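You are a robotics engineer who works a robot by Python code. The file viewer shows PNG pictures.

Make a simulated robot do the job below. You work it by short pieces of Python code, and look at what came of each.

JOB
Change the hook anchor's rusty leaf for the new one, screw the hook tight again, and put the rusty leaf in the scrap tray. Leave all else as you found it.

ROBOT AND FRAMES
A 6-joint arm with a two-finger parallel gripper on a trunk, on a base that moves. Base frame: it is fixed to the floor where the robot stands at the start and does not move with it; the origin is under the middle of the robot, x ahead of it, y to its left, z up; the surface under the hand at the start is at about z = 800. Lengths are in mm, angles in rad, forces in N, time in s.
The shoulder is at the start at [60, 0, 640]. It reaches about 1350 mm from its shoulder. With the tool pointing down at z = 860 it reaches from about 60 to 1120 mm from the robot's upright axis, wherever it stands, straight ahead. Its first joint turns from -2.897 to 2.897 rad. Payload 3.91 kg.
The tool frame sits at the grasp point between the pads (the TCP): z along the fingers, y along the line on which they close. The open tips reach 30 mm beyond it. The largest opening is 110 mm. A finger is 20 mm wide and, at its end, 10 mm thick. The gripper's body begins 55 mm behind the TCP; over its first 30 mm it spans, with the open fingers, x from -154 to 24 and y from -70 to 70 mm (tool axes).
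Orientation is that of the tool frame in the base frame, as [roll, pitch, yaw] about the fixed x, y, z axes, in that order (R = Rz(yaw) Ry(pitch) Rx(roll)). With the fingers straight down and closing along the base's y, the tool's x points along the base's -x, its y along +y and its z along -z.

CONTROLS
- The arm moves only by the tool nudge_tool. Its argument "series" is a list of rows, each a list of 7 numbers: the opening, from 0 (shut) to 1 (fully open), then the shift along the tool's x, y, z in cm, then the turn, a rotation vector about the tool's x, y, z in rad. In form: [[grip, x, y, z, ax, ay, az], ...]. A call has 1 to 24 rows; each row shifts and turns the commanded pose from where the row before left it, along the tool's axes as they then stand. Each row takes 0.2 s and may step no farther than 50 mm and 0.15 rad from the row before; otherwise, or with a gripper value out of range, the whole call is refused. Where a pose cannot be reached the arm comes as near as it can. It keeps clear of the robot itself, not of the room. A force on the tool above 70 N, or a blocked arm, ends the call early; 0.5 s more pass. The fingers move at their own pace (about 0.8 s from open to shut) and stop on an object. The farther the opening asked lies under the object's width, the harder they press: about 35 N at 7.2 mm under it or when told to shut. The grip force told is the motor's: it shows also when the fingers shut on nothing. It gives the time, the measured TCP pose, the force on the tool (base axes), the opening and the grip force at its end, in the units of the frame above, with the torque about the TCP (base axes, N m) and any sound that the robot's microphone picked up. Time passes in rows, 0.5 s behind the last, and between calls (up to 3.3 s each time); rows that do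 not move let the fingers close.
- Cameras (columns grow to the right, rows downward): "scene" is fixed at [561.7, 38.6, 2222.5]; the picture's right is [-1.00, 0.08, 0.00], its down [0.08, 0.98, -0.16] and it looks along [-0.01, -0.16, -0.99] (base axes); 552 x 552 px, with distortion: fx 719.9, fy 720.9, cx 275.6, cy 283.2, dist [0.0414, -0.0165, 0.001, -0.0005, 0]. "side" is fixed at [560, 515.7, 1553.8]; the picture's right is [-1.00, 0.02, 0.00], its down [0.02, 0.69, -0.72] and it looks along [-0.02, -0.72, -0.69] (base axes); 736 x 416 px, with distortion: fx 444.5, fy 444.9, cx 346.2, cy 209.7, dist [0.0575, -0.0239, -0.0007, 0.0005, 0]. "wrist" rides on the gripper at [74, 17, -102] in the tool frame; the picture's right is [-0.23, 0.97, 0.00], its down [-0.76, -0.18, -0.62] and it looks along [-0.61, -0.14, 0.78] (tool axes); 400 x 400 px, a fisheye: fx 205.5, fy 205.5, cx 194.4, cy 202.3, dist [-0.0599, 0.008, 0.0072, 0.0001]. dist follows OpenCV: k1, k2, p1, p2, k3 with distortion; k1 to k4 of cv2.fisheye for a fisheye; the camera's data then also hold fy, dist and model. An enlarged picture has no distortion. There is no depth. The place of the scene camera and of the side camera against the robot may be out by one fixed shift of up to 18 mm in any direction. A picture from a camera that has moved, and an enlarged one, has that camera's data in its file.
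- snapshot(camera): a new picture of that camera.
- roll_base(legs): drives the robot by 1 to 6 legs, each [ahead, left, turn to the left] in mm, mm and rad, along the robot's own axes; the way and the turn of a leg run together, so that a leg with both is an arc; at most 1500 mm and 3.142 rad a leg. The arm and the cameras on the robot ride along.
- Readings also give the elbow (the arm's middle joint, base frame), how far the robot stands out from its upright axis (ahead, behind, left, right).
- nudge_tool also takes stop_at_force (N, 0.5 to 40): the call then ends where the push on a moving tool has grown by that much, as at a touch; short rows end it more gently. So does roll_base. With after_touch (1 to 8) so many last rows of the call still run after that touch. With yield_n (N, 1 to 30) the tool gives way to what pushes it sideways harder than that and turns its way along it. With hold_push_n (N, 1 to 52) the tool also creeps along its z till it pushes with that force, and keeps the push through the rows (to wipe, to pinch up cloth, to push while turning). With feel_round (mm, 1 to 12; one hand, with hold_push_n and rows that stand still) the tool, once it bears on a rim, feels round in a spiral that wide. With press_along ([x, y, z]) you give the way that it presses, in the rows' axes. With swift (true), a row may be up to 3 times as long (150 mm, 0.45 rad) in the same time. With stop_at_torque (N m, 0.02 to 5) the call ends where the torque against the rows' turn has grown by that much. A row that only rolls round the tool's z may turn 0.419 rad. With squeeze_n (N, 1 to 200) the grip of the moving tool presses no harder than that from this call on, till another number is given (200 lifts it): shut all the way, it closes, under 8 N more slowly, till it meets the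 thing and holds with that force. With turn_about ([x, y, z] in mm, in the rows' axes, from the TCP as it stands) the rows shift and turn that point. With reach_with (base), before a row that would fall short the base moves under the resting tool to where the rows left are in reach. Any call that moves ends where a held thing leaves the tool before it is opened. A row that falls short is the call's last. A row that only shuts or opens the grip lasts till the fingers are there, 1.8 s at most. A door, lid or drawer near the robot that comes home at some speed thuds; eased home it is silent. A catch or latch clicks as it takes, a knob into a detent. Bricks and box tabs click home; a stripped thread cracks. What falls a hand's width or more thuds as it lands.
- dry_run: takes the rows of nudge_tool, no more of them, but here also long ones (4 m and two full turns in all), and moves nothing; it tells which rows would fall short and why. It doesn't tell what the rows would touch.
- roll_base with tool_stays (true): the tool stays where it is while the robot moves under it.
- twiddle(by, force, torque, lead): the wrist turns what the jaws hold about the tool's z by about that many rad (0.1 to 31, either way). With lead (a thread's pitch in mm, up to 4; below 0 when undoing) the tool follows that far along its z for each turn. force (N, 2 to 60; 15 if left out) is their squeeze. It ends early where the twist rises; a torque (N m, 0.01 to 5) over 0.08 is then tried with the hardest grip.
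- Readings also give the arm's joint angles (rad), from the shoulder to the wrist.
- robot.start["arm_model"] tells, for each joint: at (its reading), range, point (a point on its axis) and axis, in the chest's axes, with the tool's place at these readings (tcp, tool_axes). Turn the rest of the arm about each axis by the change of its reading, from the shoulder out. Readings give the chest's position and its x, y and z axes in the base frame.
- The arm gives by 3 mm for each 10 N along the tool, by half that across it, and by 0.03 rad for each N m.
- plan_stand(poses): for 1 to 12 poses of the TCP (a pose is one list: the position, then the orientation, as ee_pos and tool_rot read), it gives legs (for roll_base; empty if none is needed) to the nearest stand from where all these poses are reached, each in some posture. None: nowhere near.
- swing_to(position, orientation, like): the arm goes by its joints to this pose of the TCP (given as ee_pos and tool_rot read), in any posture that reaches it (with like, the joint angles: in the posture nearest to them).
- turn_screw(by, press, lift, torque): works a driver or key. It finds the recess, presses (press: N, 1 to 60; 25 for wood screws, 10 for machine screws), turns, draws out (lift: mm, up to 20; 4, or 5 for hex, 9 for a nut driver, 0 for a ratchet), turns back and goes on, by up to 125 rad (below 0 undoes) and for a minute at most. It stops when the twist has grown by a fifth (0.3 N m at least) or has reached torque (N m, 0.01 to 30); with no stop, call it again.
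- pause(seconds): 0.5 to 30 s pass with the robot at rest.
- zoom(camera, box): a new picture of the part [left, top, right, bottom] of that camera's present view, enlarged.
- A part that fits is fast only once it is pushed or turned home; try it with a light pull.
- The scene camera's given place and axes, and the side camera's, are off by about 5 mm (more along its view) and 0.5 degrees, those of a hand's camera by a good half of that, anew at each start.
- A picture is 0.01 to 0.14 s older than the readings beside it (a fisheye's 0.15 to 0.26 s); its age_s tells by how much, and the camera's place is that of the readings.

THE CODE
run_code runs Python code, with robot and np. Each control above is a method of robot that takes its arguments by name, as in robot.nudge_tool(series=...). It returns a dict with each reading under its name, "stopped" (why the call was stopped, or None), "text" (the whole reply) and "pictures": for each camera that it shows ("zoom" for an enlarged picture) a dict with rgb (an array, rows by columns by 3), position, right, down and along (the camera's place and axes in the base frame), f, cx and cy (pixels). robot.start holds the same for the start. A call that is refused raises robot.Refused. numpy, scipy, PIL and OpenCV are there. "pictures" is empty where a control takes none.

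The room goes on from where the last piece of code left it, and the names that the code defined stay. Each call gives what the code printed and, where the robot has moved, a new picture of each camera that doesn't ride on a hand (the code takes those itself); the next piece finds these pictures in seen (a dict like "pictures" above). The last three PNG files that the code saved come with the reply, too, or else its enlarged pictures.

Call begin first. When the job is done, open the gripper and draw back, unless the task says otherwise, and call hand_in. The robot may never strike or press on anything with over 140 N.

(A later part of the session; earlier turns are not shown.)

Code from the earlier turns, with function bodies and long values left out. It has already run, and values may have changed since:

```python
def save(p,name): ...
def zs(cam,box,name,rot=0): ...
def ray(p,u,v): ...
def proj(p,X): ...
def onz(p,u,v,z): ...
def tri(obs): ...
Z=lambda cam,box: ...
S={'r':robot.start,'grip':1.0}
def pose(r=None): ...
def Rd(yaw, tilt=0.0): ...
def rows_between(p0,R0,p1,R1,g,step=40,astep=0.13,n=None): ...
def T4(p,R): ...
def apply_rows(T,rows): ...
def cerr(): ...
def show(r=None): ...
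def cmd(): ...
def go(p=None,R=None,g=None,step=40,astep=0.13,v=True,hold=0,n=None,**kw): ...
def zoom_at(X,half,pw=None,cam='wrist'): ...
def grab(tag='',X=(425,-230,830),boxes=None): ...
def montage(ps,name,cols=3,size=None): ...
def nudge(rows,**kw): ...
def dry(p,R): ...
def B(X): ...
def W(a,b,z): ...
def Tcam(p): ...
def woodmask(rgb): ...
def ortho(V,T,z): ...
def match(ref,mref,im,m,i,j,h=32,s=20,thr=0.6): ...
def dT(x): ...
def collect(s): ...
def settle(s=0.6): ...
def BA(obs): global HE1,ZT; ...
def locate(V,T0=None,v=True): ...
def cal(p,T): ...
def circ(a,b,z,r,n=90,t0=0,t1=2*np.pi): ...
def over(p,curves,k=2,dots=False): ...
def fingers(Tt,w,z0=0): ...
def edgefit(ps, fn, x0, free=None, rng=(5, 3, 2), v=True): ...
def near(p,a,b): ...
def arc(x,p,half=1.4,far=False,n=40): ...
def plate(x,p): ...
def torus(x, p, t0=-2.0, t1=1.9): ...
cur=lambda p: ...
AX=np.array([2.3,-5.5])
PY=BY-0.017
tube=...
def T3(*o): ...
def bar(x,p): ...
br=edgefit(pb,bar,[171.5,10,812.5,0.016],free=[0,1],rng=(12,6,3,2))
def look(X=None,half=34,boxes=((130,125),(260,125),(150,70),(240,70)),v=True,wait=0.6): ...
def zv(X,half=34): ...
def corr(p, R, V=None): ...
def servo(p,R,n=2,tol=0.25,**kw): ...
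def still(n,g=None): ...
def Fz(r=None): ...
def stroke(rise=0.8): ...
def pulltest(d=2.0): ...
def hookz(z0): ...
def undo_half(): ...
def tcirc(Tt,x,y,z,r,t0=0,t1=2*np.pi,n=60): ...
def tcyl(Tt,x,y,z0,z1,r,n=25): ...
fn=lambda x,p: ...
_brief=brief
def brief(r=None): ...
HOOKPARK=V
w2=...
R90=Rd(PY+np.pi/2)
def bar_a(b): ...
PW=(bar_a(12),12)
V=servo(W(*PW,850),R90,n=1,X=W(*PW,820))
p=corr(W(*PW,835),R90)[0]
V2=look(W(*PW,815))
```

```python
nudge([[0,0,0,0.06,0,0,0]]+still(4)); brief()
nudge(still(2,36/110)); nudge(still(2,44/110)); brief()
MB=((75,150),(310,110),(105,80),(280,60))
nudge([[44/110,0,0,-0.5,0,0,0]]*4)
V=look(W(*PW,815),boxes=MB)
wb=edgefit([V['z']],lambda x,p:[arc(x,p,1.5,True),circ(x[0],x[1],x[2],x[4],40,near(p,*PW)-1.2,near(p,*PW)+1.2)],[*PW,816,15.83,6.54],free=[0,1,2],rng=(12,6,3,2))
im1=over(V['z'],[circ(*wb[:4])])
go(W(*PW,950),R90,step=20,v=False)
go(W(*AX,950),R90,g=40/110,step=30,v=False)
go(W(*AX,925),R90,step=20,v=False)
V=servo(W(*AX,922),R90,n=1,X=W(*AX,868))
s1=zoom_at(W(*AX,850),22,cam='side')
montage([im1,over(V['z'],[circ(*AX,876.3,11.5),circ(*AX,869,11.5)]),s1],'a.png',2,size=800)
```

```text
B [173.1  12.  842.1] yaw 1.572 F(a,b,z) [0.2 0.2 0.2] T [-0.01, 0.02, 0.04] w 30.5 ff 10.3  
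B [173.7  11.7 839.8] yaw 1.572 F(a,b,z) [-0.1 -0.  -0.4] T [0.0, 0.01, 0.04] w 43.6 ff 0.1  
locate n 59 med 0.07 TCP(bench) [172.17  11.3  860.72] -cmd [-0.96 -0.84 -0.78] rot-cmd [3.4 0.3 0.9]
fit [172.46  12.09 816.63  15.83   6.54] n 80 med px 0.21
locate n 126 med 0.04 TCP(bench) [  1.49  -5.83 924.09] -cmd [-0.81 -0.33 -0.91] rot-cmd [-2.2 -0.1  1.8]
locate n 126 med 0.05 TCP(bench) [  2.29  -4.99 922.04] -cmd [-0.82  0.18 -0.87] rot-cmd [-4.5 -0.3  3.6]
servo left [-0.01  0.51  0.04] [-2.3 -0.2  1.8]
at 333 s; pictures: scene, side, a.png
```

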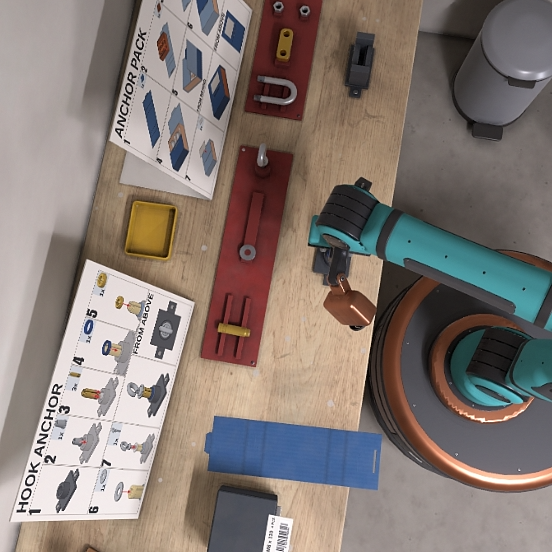

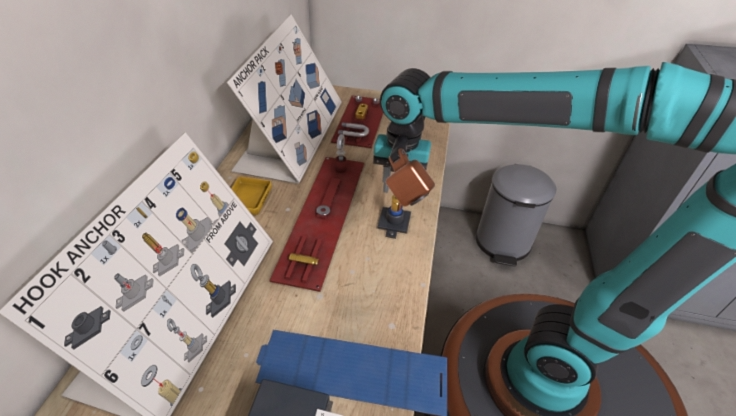

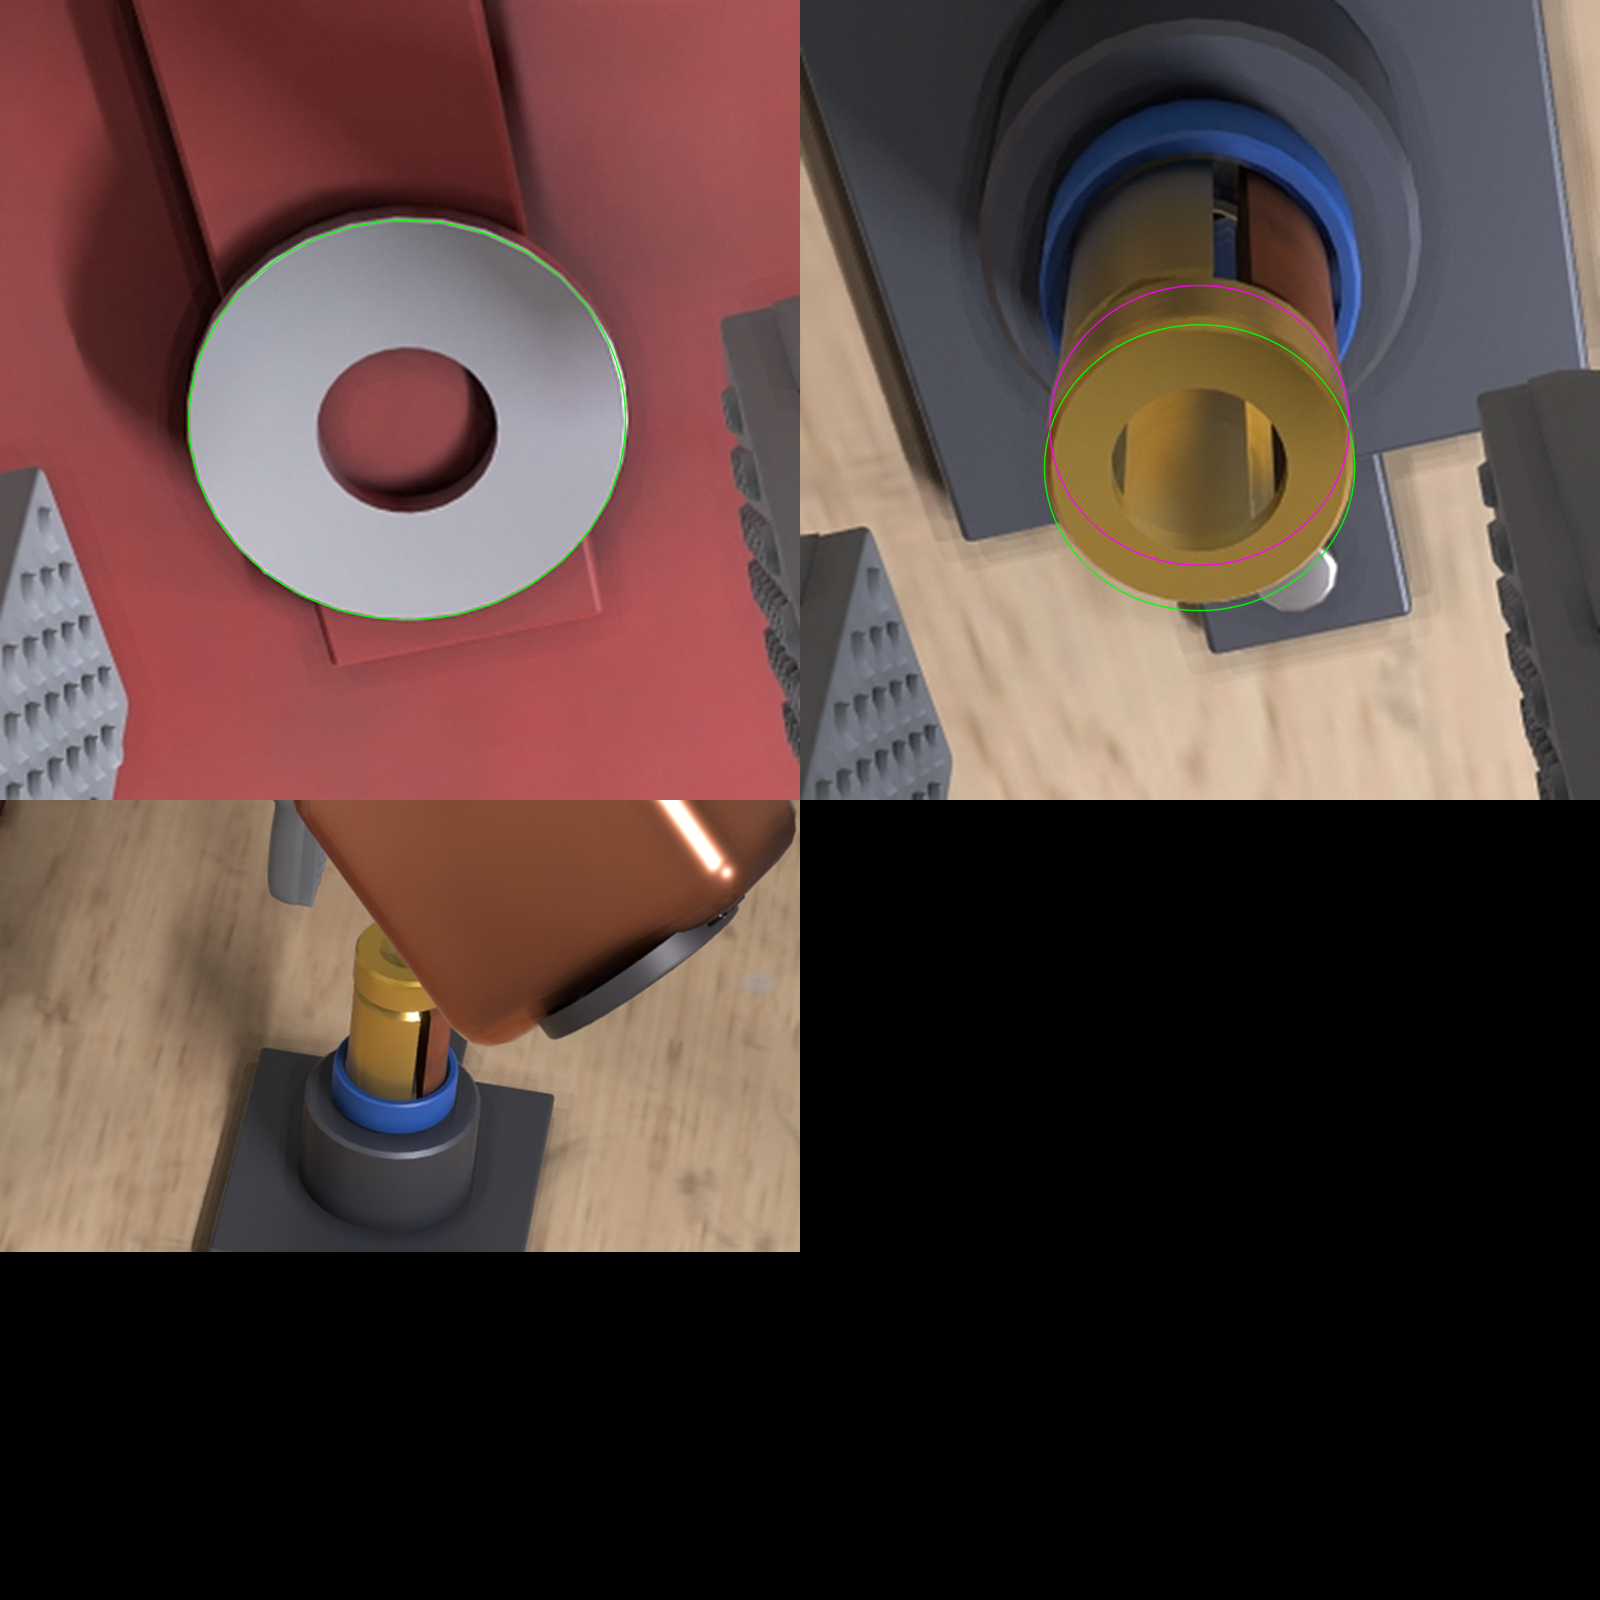

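```python
go(corr(W(*AX,899.3),R90)[0],None,g=34/110,step=5,v=False)
V=servo(W(*AX,899.3),R90,n=3,tol=0.35)
nudge(still(2,27/110)); brief()
nudge(still(6,0),squeeze_n=12); brief()
V0=look(W(*AX,868))
nudge([[0,0,0,-0.1,0,0,0]]*3+still(4)); brief()
V1=look(W(*AX,868))
montage([V0['z'],V1['z']],'a.png',2,size=800)
```

```text
locate n 97 med 0.04 TCP(bench) [  2.19  -5.39 899.93] -cmd [-0.93  0.3  -0.23] rot-cmd [-3.2  2.2  3.5]
locate n 103 med 0.05 TCP(bench) [  3.12  -5.57 898.88] -cmd [-0.12  0.22 -0.65] rot-cmd [-4.1  4.3  5.1]
locate n 100 med 0.04 TCP(bench) [  2.35  -6.31 899.48] -cmd [-0.07 -0.59 -0.47] rot-cmd [1.9 1.5 0.4]
locate n 98 med 0.04 TCP(bench) [  1.99  -5.02 899.33] -cmd [-0.39 -0.11 -0.44] rot-cmd [-0.2  0.4  4.4]
servo left [-0.31  0.48  0.03] [-2.2 -1.   4. ]
B [  0.9  -6.8 899.6] yaw 1.575 F(a,b,z) [-0.3 -0.1  0.1] T [0.01, -0.01, 0.0] w 26.5 ff 0.1  
B [  0.7  -6.5 899.4] yaw 1.574 F(a,b,z) [-0.2 -0.1 -0. ] T [-0.01, 0.0, 0.02] w 22.8 ff 10.0  
locate n 98 med 0.04 TCP(bench) [  1.64  -5.31 899.04] -cmd [-0.73 -0.4  -0.73] rot-cmd [1.8 3.5 4.2]
B [  1.8  -4.9 902. ] yaw 1.574 F(a,b,z) [ 0.4  0.  -0.2] T [0.04, 0.02, 0.01] w 22.8 ff 10.2  
locate n 97 med 0.04 TCP(bench) [  1.32  -4.53 902.26] -cmd [-1.04  0.37 -0.51] rot-cmd [1.1 3.8 4.2]
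at 344 s; pictures: scene, side, a.png
```

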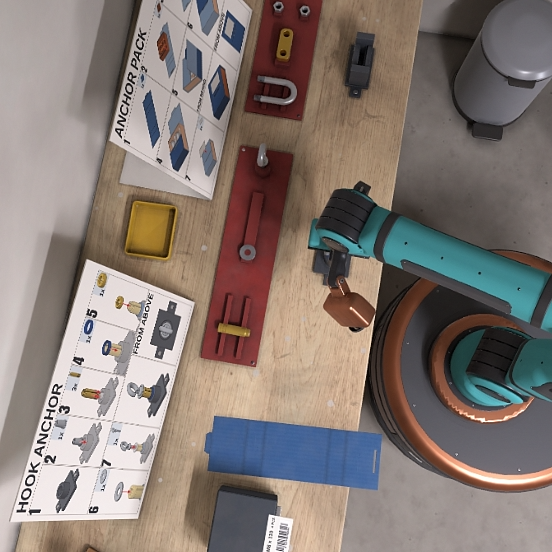

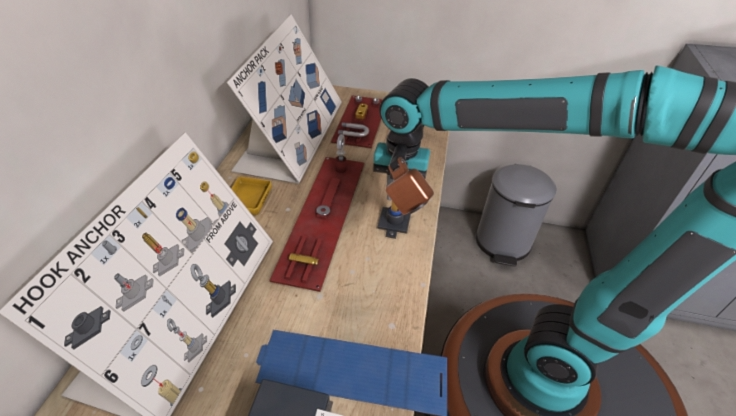

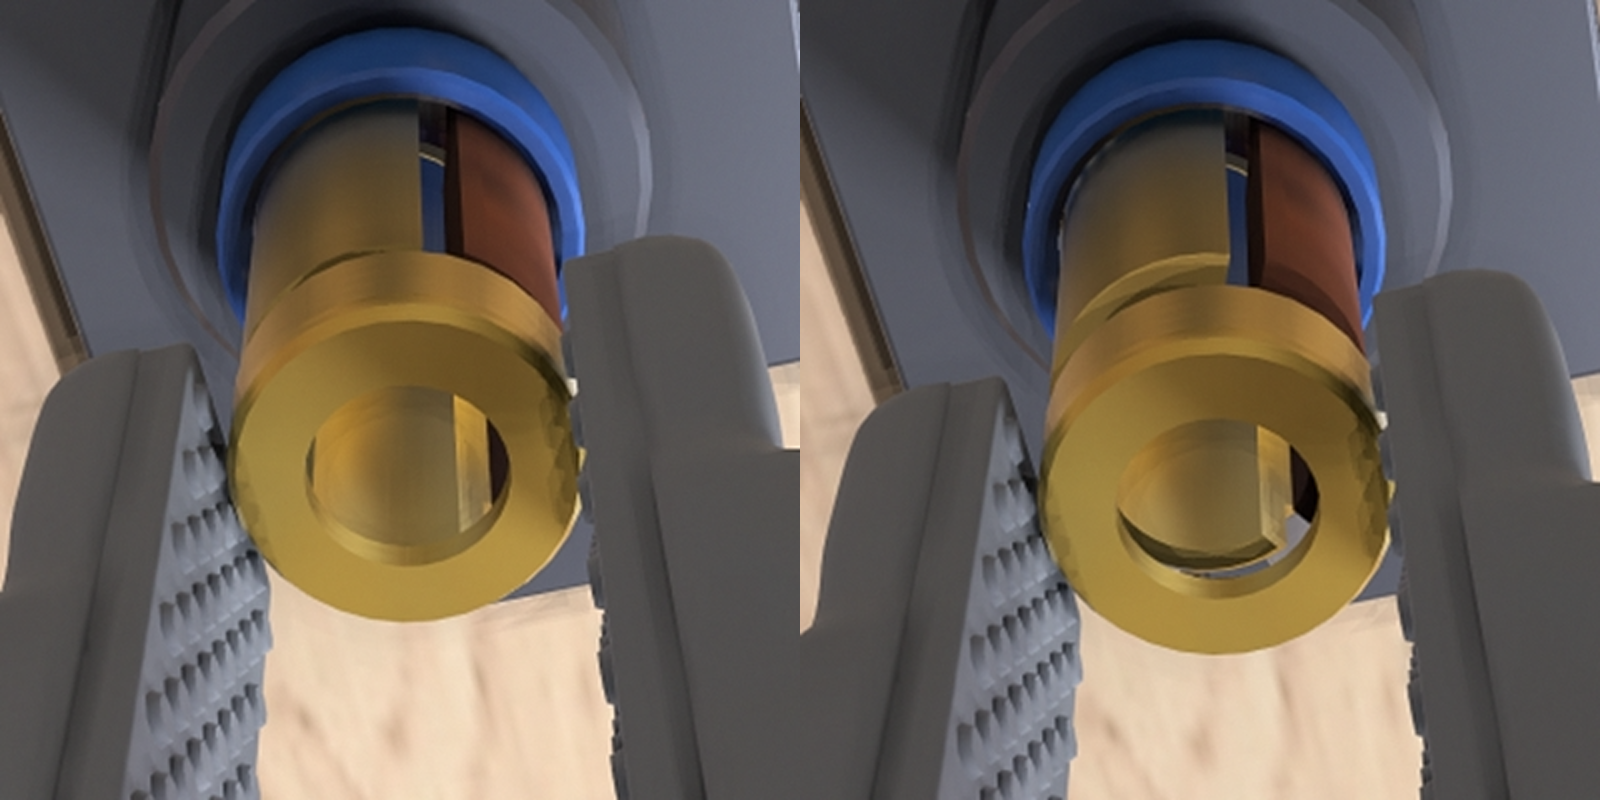

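```python
go(corr(W(*AX,912),R90)[0],None,step=1.5,v=False,hold=2); brief()
go(W(*AX,950),R90,step=10,v=False)
PF=(bar_a(-28),-28)
go(W(*PF,950),R90,step=25,v=False)
go(W(*PF,858),R90,step=20,v=False)
V=servo(W(*PF,852),R90,n=1,X=W(*PF,820),boxes=MB)
p=corr(W(*PF,841),R90)[0]; go(p,None,step=0.8,v=False,stop_at_force=2.5); brief()
V2=look(W(*PF,817),boxes=MB); brief()
montage([V['z'],V2['z']],'a.png',2,size=700)
```

```text
B [  3.3  -7.3 911.7] yaw 1.574 F(a,b,z) [ 0.4 -0.1 -0.4] T [0.04, 0.01, -0.01] w 22.8 ff 9.8  
locate n 94 med 0.05 TCP(bench) [171.25 -29.58 857.82] -cmd [-1.09 -1.58 -0.18] rot-cmd [2.3 4.4 3.6]
locate n 81 med 0.05 TCP(bench) [172.35 -27.68 852.19] -cmd [-1.09 -1.26  0.01] rot-cmd [-3.9  1.8 -1.8]
servo left [0.   0.32 0.19] [-6.2 -2.6 -5.4]
B [173.7 -28.5 844. ] yaw 1.566 F(a,b,z) [ 0.4 -1.2  1. ] T [-0.02, 0.01, -0.04] w 0.0 ff 10.7 stopped in row 13: the force on the tool changed by as much  
locate n 69 med 0.06 TCP(bench) [172.74 -27.86 844.06] -cmd [-0.93  0.59  0.06] rot-cmd [ 0.4  1.3 -0.2]
B [173.5 -28.4 844. ] yaw 1.565 F(a,b,z) [ 0.3 -1.   1.5] T [-0.01, 0.01, 0.01] w 0.0 ff 11.0
at 356 s; pictures: scene, side, a.png
```

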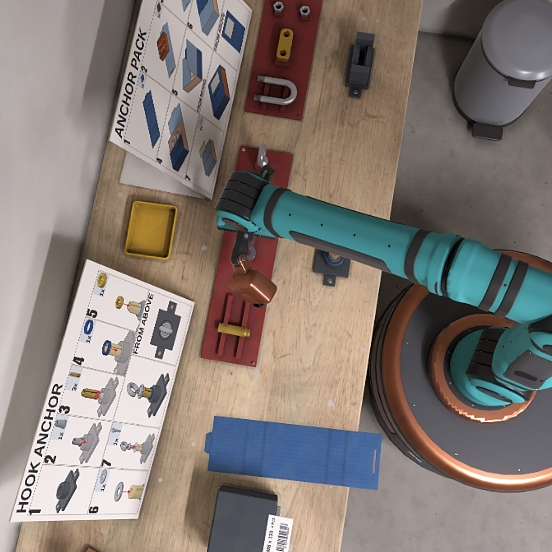

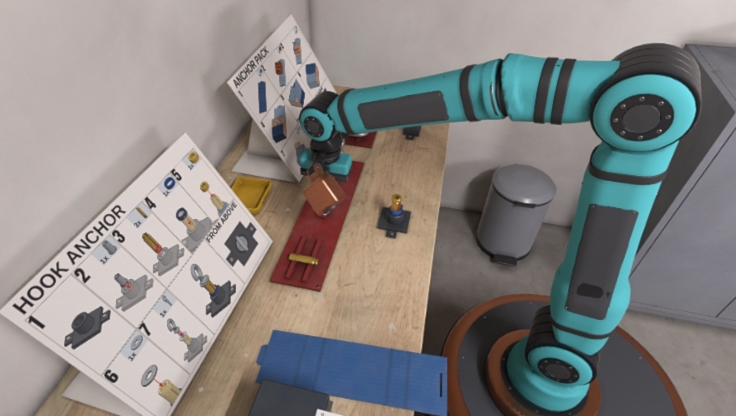

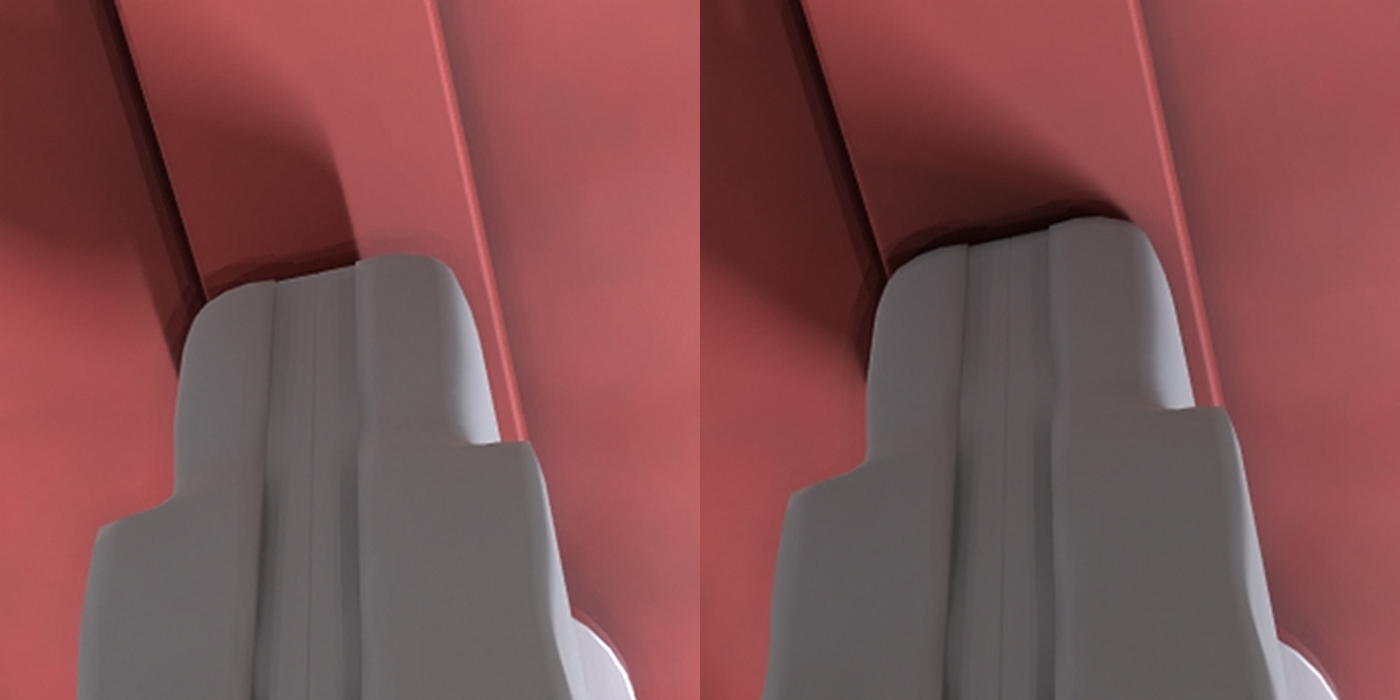

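```python
for T,r in S['log'][-8:]:
    print(r['time'],B(r['ee_pos']).round(1),r['gripper_width'],r['finger_force'],r['stopped'],[l for l in r['text'].split('\n') if 'sound' in l or 'heard' in l or 'left' in l])
print(S['log'][-5][1]['text'])
go(W(*PF,1000),R90,step=20,v=False); brief()
s1=zoom_at(W(*AX,850),30,cam='side')
s2=Z('scene',[220,150,400,330])
montage([s1,s2],'a.png',2,size=800)
```

```text
341.1 [  0.7  -6.5 899.4] 22.8 10.0 None []
343.2 [  1.8  -4.9 902. ] 22.8 10.2 None []
345.7 [  3.3  -7.3 911.7] 22.8 9.8 None []
347.5 [  2.8  -4.8 950. ] 0.0 11.5 stopped in row 4: the held thing left the tool; the commanded pose is now the measured one ['stopped in row 4: the held thing left the tool; the commanded pose is now the measured one']
349.4 [172.3 -28.6 950.6] 0.0 10.9 None []
350.9 [171.6 -29.7 857.3] 0.0 11.2 None []
352.2 [173.4 -27.7 852. ] 0.0 10.7 None []
355.8 [173.7 -28.5 844. ] 0.0 10.7 stopped in row 13: the force on the tool changed by as much as was asked; the commanded pose now lies on the row's line, as far along as the tool got []
time: 347.5
ee_pos: [426.6, -235.3, 950.0]
tool_rot: [3.139, 0.001, -1.831]
force: [0.8, 0.6, 0.0]
ft_torque: [0.0, -0.01, 0.0]
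gripper_width: 0.0
finger_force: 11.5
joint angles: [0.574, -0.265, 0.0, 2.044, 0.0, 1.365, -1.887]
elbow: [-33.2, 57.4, 1225.6]
joints allow a turn about the tool's z of: [4.887, -1.047]
robot x, y, heading: [5.8, -0.1, 0.003]
stands out: [490.0, 305.0, 305.0, 330.0]
chest position: [60.9, -0.5, 639.5]
chest axes: [[1.0, 0.0, -0.0016], [0.0, 1.0, 0.0004], [0.0016, -0.0004, 1.0]]
stopped in row 4: the held thing left the tool; the commanded pose is now the measured one
B [172.2 -28.5 999.9] yaw 1.574 F(a,b,z) [-0.1  1.3  0.6] T [0.03, 0.01, 0.01] w 0.0 ff 11.5
at 359 s; pictures: scene, side, a.png
```

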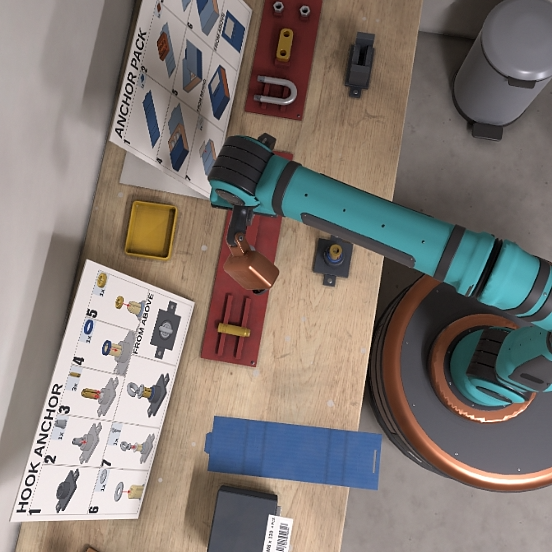

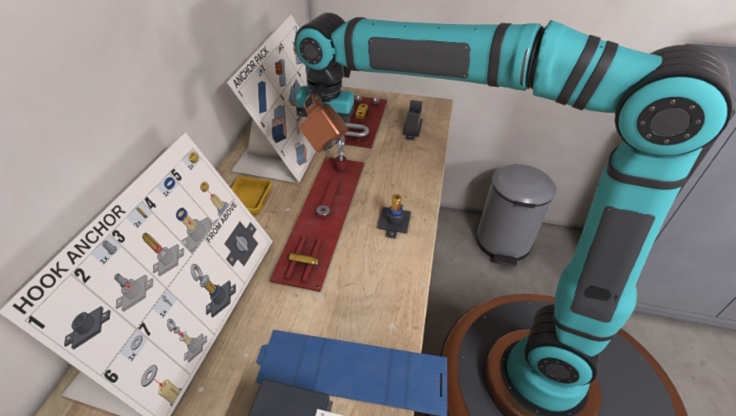

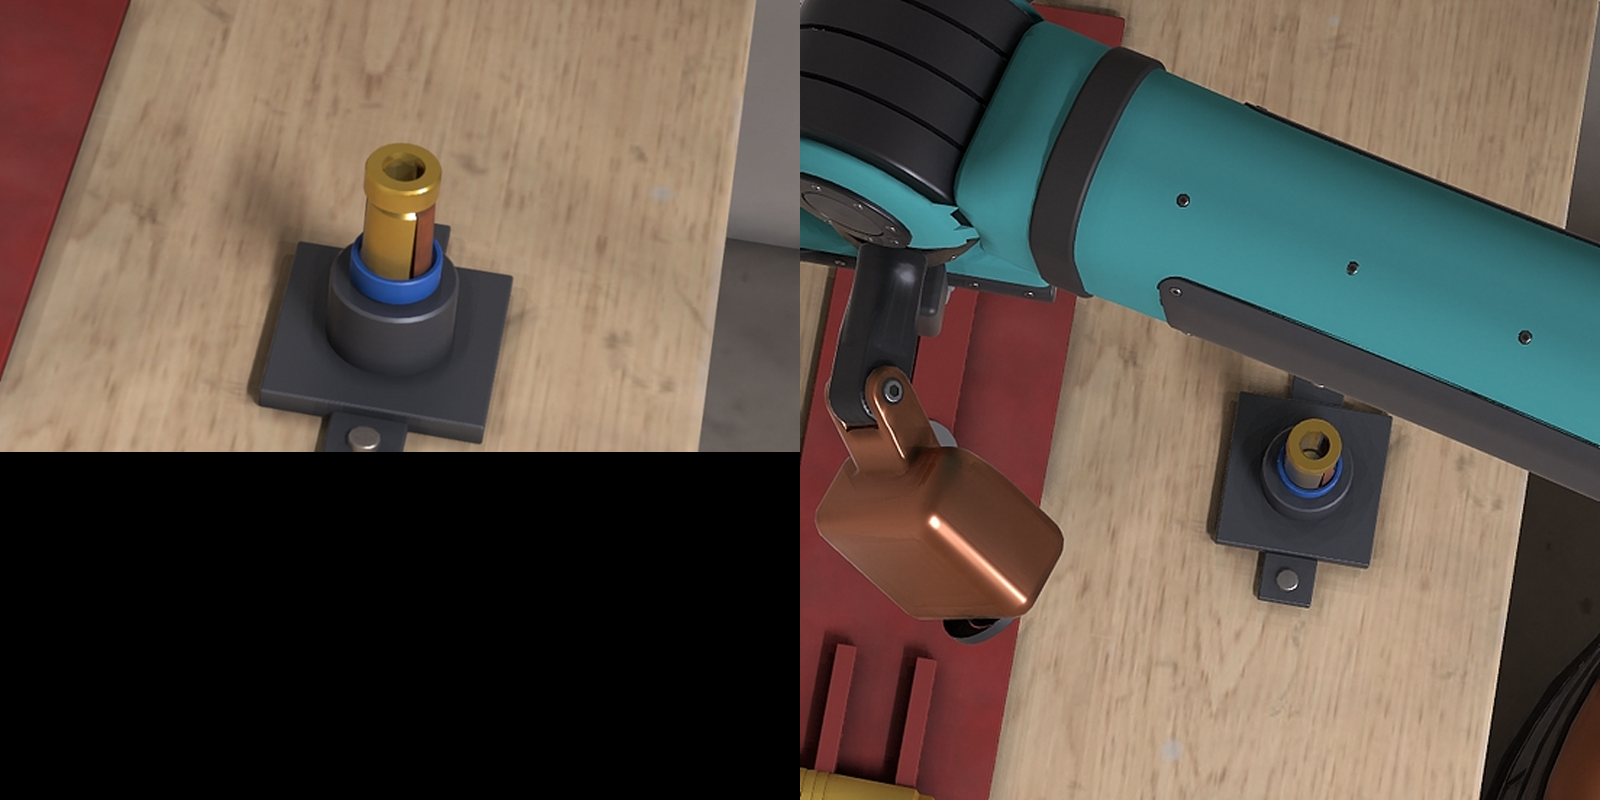

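```python
_nudge=nudge
def nudge(rows,**kw):
    r=_nudge(rows,**kw)
    if r['stopped'] and 'left the tool' in r['stopped']: brief(); raise RuntimeError(r['stopped'])
    return r
go(W(*AX,1000),R90,g=40/110,step=30,v=False)
go(W(*AX,930),R90,step=20,v=False)
Va=look(W(*AX,868))
go(W(*AX,945),Rd(PY),step=20,v=False)
Vb=look(W(*AX,868))
go(W(-60,AX[1],945),Rd(PY,0.7),step=20,v=False)
go(W(-50,AX[1],895),Rd(PY,0.7),step=20,v=False)
Vc=look(W(*AX,860))
cur=[circ(*AX,876.3,11),circ(*AX,868,11.5)]
montage([over(v['z'],cur) for v in (Va,Vb,Vc)],'a.png',3,size=660)
```

```text
locate n 131 med 0.04 TCP(bench) [  0.82  -3.72 929.41] -cmd [-1.48  1.78 -0.59] rot-cmd [ 2.8 -1.4  4.3]
locate n 209 med 0.02 TCP(bench) [  1.69  -4.41 945.67] -cmd [-0.61  1.09  0.67] rot-cmd [ 2.8 -3.2  3.1]
locate n 155 med 0.04 TCP(bench) [-50.97  -4.08 895.91] -cmd [-0.97  1.42  0.91] rot-cmd [-0.2  1.5  2.4]
at 370 s; pictures: scene, side, a.png
```

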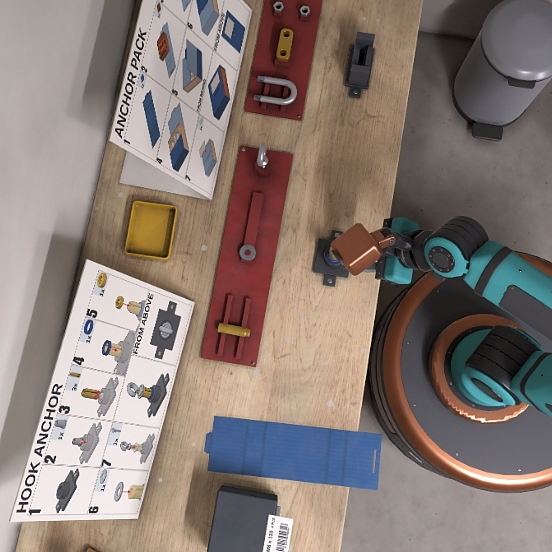

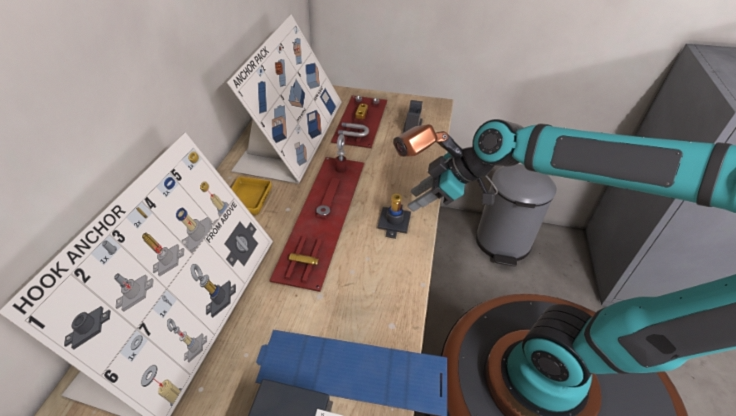

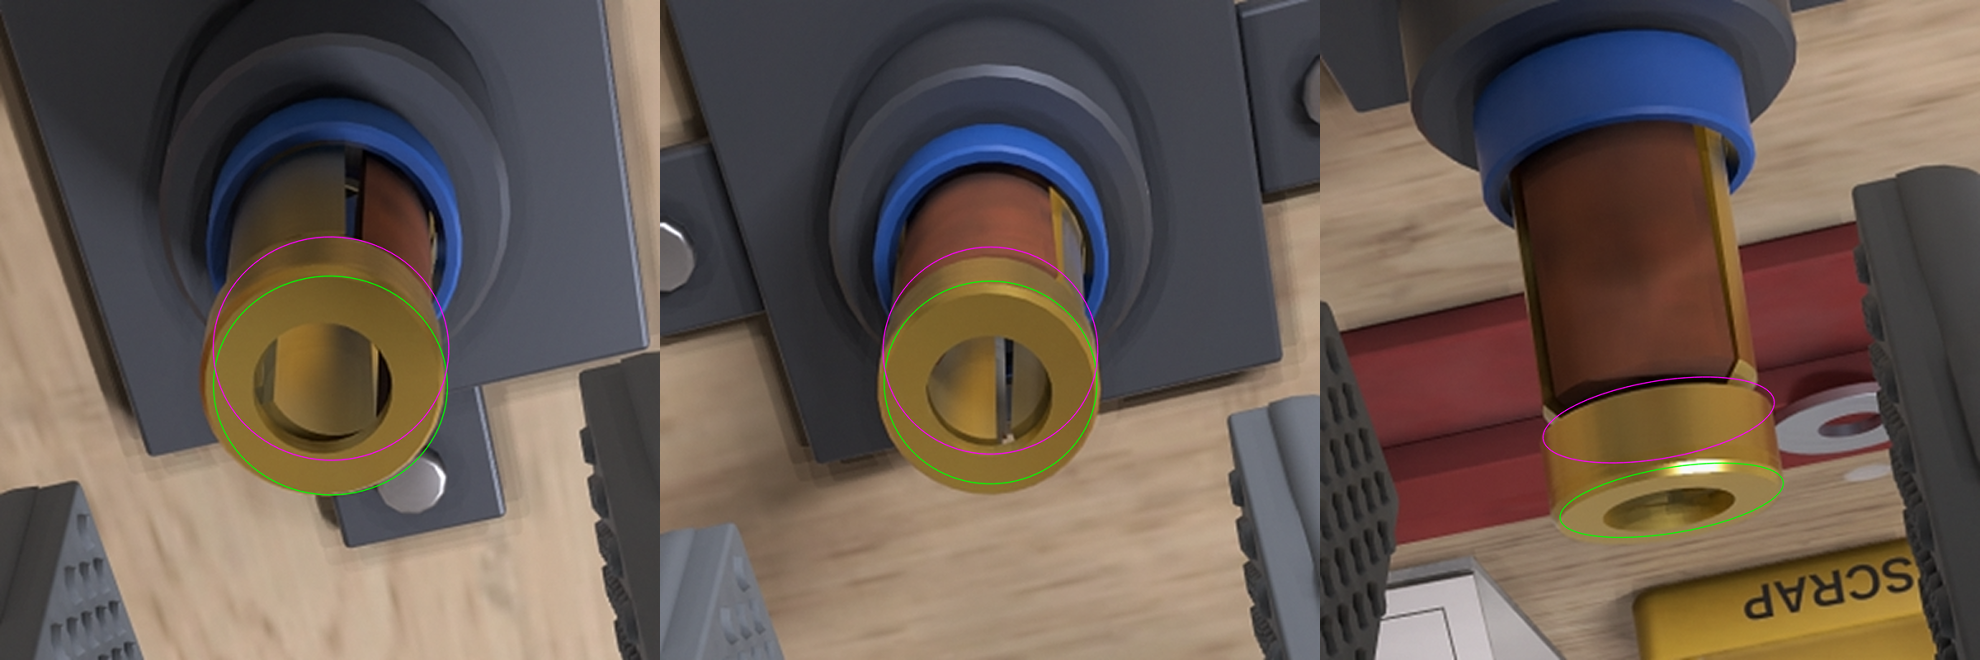

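```python
def capfit(ps,x0,free=(0,1,2),rng=(8,5,3,2)):
    return edgefit(ps,lambda x,p:[arc(x,p,1.5,True),circ(x[0],x[1],x[2],x[4],40,near(p,x[0],x[1])-1.2,near(p,x[0],x[1])+1.2)],x0,free=list(free),rng=rng)
cp=capfit([Va['z'],Vb['z'],Vc['z']],[3.1,-5.8,876.3,10.9,6.5],free=(0,1,2,3,4),rng=(4,3,2))
go(W(-60,AX[1],945),Rd(PY,0.7),step=20,v=False)
go(W(*AX,945),Rd(PY),step=20,v=False)
go(W(*AX,930),R90,g=34/110,step=20,v=False)
V=look()
go(corr(W(*cp[:2],898.0),R90)[0],None,step=6,v=False)
V=servo(W(*cp[:2],898.0),R90,n=3,tol=0.35)
nudge(still(2,27/110)); brief()
nudge(still(6,0),squeeze_n=20); brief()
V0=look(W(*AX,868))
nudge([[0,0,0,-0.1,0,0,0]]*3+still(4)); brief()
V1=look(W(*AX,868))
settle(6); brief()
V2=look(W(*AX,868))
def intool(V,x0):
    Tt=V['Tt']; t0=np.arctan2(HE1[1,3],HE1[0,3])
    fn=lambda x,p:[tcirc(Tt,x[0],x[1],x[2],x[3],t0+np.pi-1.4,t0+np.pi+1.4),tcirc(Tt,x[0],x[1],x[2],x[4],t0-1.2,t0+1.2)]
    x=edgefit([V['z']],fn,x0,free=[0,1,2],rng=(8,5,3,2)); return x,fn(x,0)
ims=[]
for V in (V0,V1,V2):
    x,c=intool(V,[0,0,21.7,cp[3],cp[4]]); ims.append(over(V['z'],c))
montage(ims,'a.png',3,size=660)
```

```text
fit [  3.14  -5.95 876.74  11.08   6.49] n 223 med px 0.28
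locate n 130 med 0.04 TCP(bench) [  0.85  -4.65 929.47] -cmd [-1.45  0.85 -0.53] rot-cmd [-0.2 -0.4  2.8]
locate n 98 med 0.04 TCP(bench) [  3.8   -5.72 898.74] -cmd [-0.79  1.07  0.2 ] rot-cmd [-0.1  0.4  2.8]
locate n 101 med 0.05 TCP(bench) [  2.8   -6.27 897.75] -cmd [-1.14  0.75 -0.04] rot-cmd [0.2 0.9 5.7]
locate n 95 med 0.04 TCP(bench) [  3.23  -5.96 898.41] -cmd [-1.06  0.74  0.37] rot-cmd [0.1 0.9 8.5]
locate n 99 med 0.04 TCP(bench) [  3.27  -6.31 898.34] -cmd [-0.93  0.37  0.71] rot-cmd [0.8 2.5 2.5]
servo left [ 0.12 -0.37  0.34] [ 0.6  1.6 -6. ]
B [  3.3  -6.1 898.3] yaw 1.564 F(a,b,z) [0.  0.1 0.1] T [0.01, -0.03, 0.0] w 28.5 ff 0.1  
B [  3.   -6.4 898. ] yaw 1.565 F(a,b,z) [-0.2  0.1 -0.1] T [0.06, 0.0, -0.01] w 22.1 ff 20.2  
locate n 107 med 0.04 TCP(bench) [  2.79  -6.54 897.9 ] -cmd [-1.41  0.14  0.27] rot-cmd [ 2.7 -0.5  2.5]
B [  4.3  -7.1 901.7] yaw 1.565 F(a,b,z) [-0.  -0.1  0.1] T [-0.01, -0.01, 0.04] w 22.1 ff 20.5  
locate n 101 med 0.05 TCP(bench) [  3.53  -6.12 900.77] -cmd [-0.67  0.57  0.14] rot-cmd [1.8 0.  2.4]
B [  4.2  -7.1 901.7] yaw 1.565 F(a,b,z) [-0. -0. -0.] T [-0.04, 0.02, 0.03] w 22.1 ff 20.5  
locate n 105 med 0.05 TCP(bench) [  3.55  -6.14 900.78] -cmd [-0.65  0.55  0.15] rot-cmd [2.  0.1 2.4]
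fit [-0.54 -0.09 21.61 11.08  6.49] n 106 med px 0.25
fit [-0.72 -0.19 22.05 11.08  6.49] n 106 med px 0.22
fit [-0.71 -0.19 22.04 11.08  6.49] n 106 med px 0.23
at 395 s; pictures: scene, side, a.png
```

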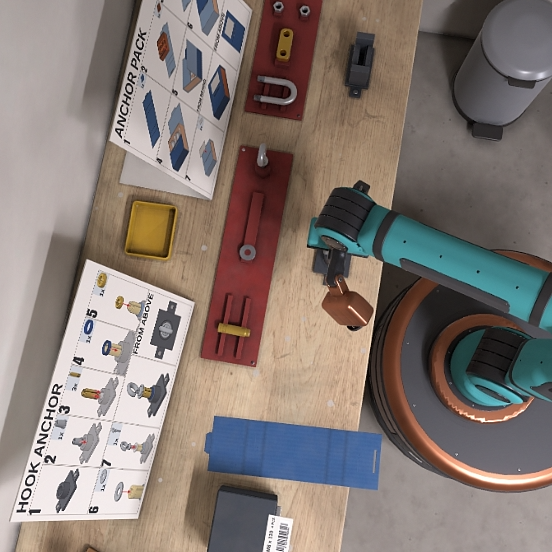

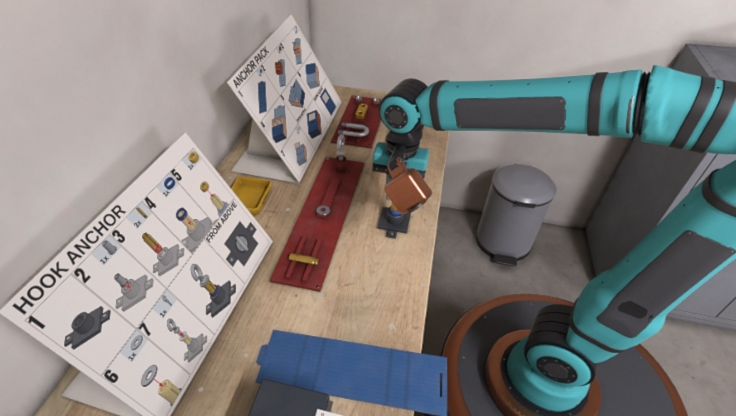

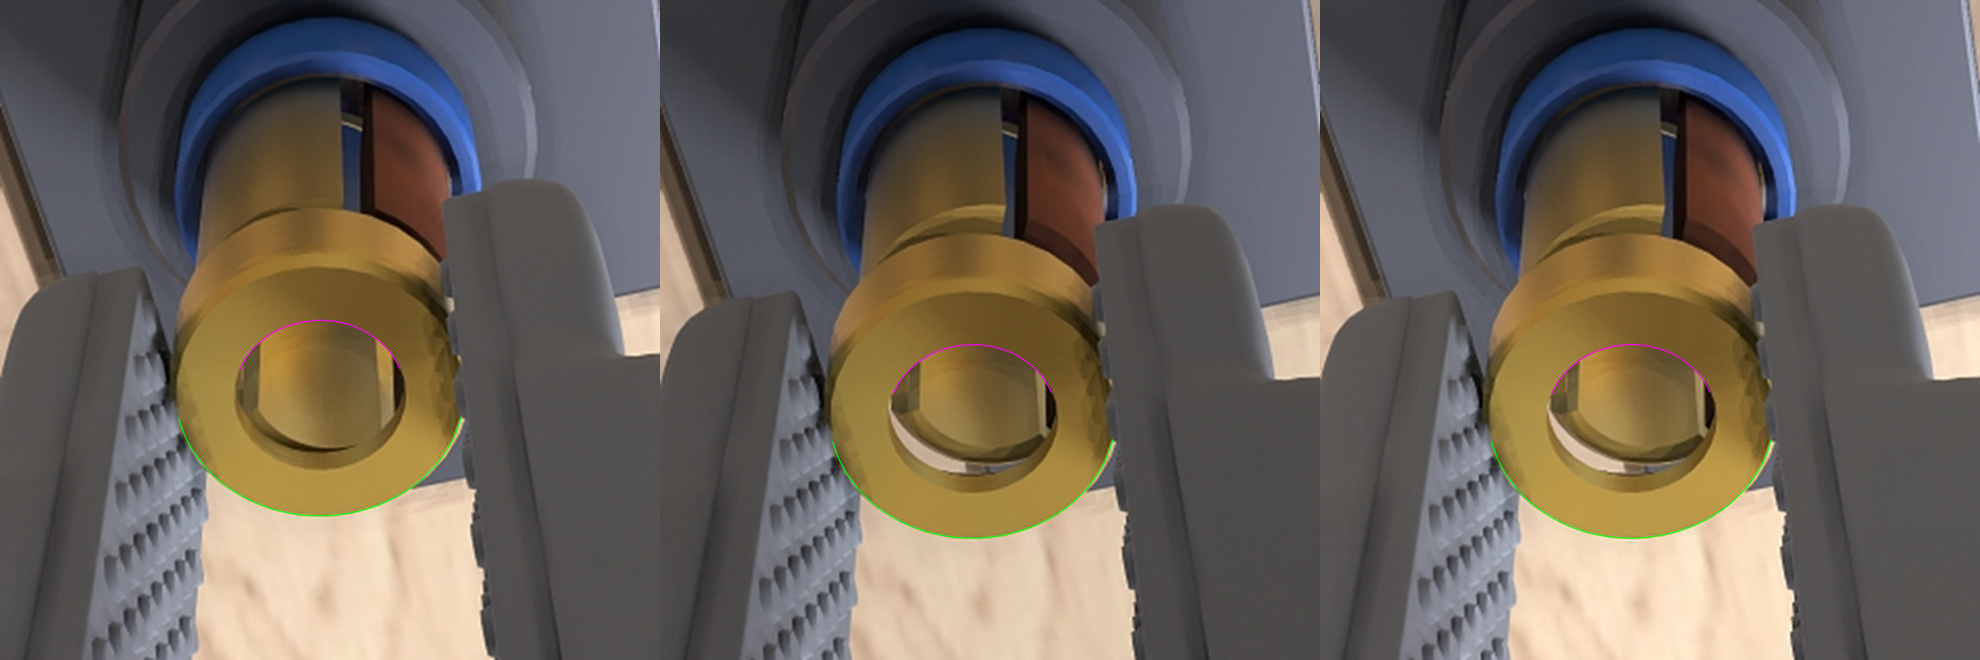

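```python
ims=[]; x=np.array([-0.7,-0.2,22.0,cp[3],cp[4]])
for i in range(4):
    nudge([[0,0,0,-0.1,0,0,0]]*3+still(2)); brief()
    V=look(W(*AX,873+3*i),v=False); x,c=intool(V,x); ims.append(over(V['z'],c))
    if x[2]>23.2: break
montage(ims,'a.png',2,size=660)
```

```text
B [  4.9  -6.4 903.8] yaw 1.565 F(a,b,z) [ 0.2 -0.1 -0.2] T [0.01, 0.0, 0.01] w 22.1 ff 20.8  
fit [-0.71 -0.2  22.08 11.08  6.49] n 112 med px 0.23
B [  5.2  -7.5 906.9] yaw 1.565 F(a,b,z) [0.1 0.1 0.2] T [-0.05, -0.02, -0.02] w 22.1 ff 20.7  
fit [-0.66 -0.15 21.92 11.08  6.49] n 116 med px 0.24
B [  4.5  -6.8 910.3] yaw 1.565 F(a,b,z) [ 0.   0.1 -0.3] T [-0.04, -0.01, 0.02] w 22.1 ff 21.2  
fit [-0.66 -0.14 21.91 11.08  6.49] n 114 med px 0.22
B [  5.9  -5.6 912.3] yaw 1.565 F(a,b,z) [ 0.  -0.1 -0.4] T [-0.02, 0.03, 0.0] w 22.1 ff 20.6  
fit [-0.69 -0.18 22.05 11.08  6.49] n 115 med px 0.24
at 402 s; pictures: scene, side, a.png
```

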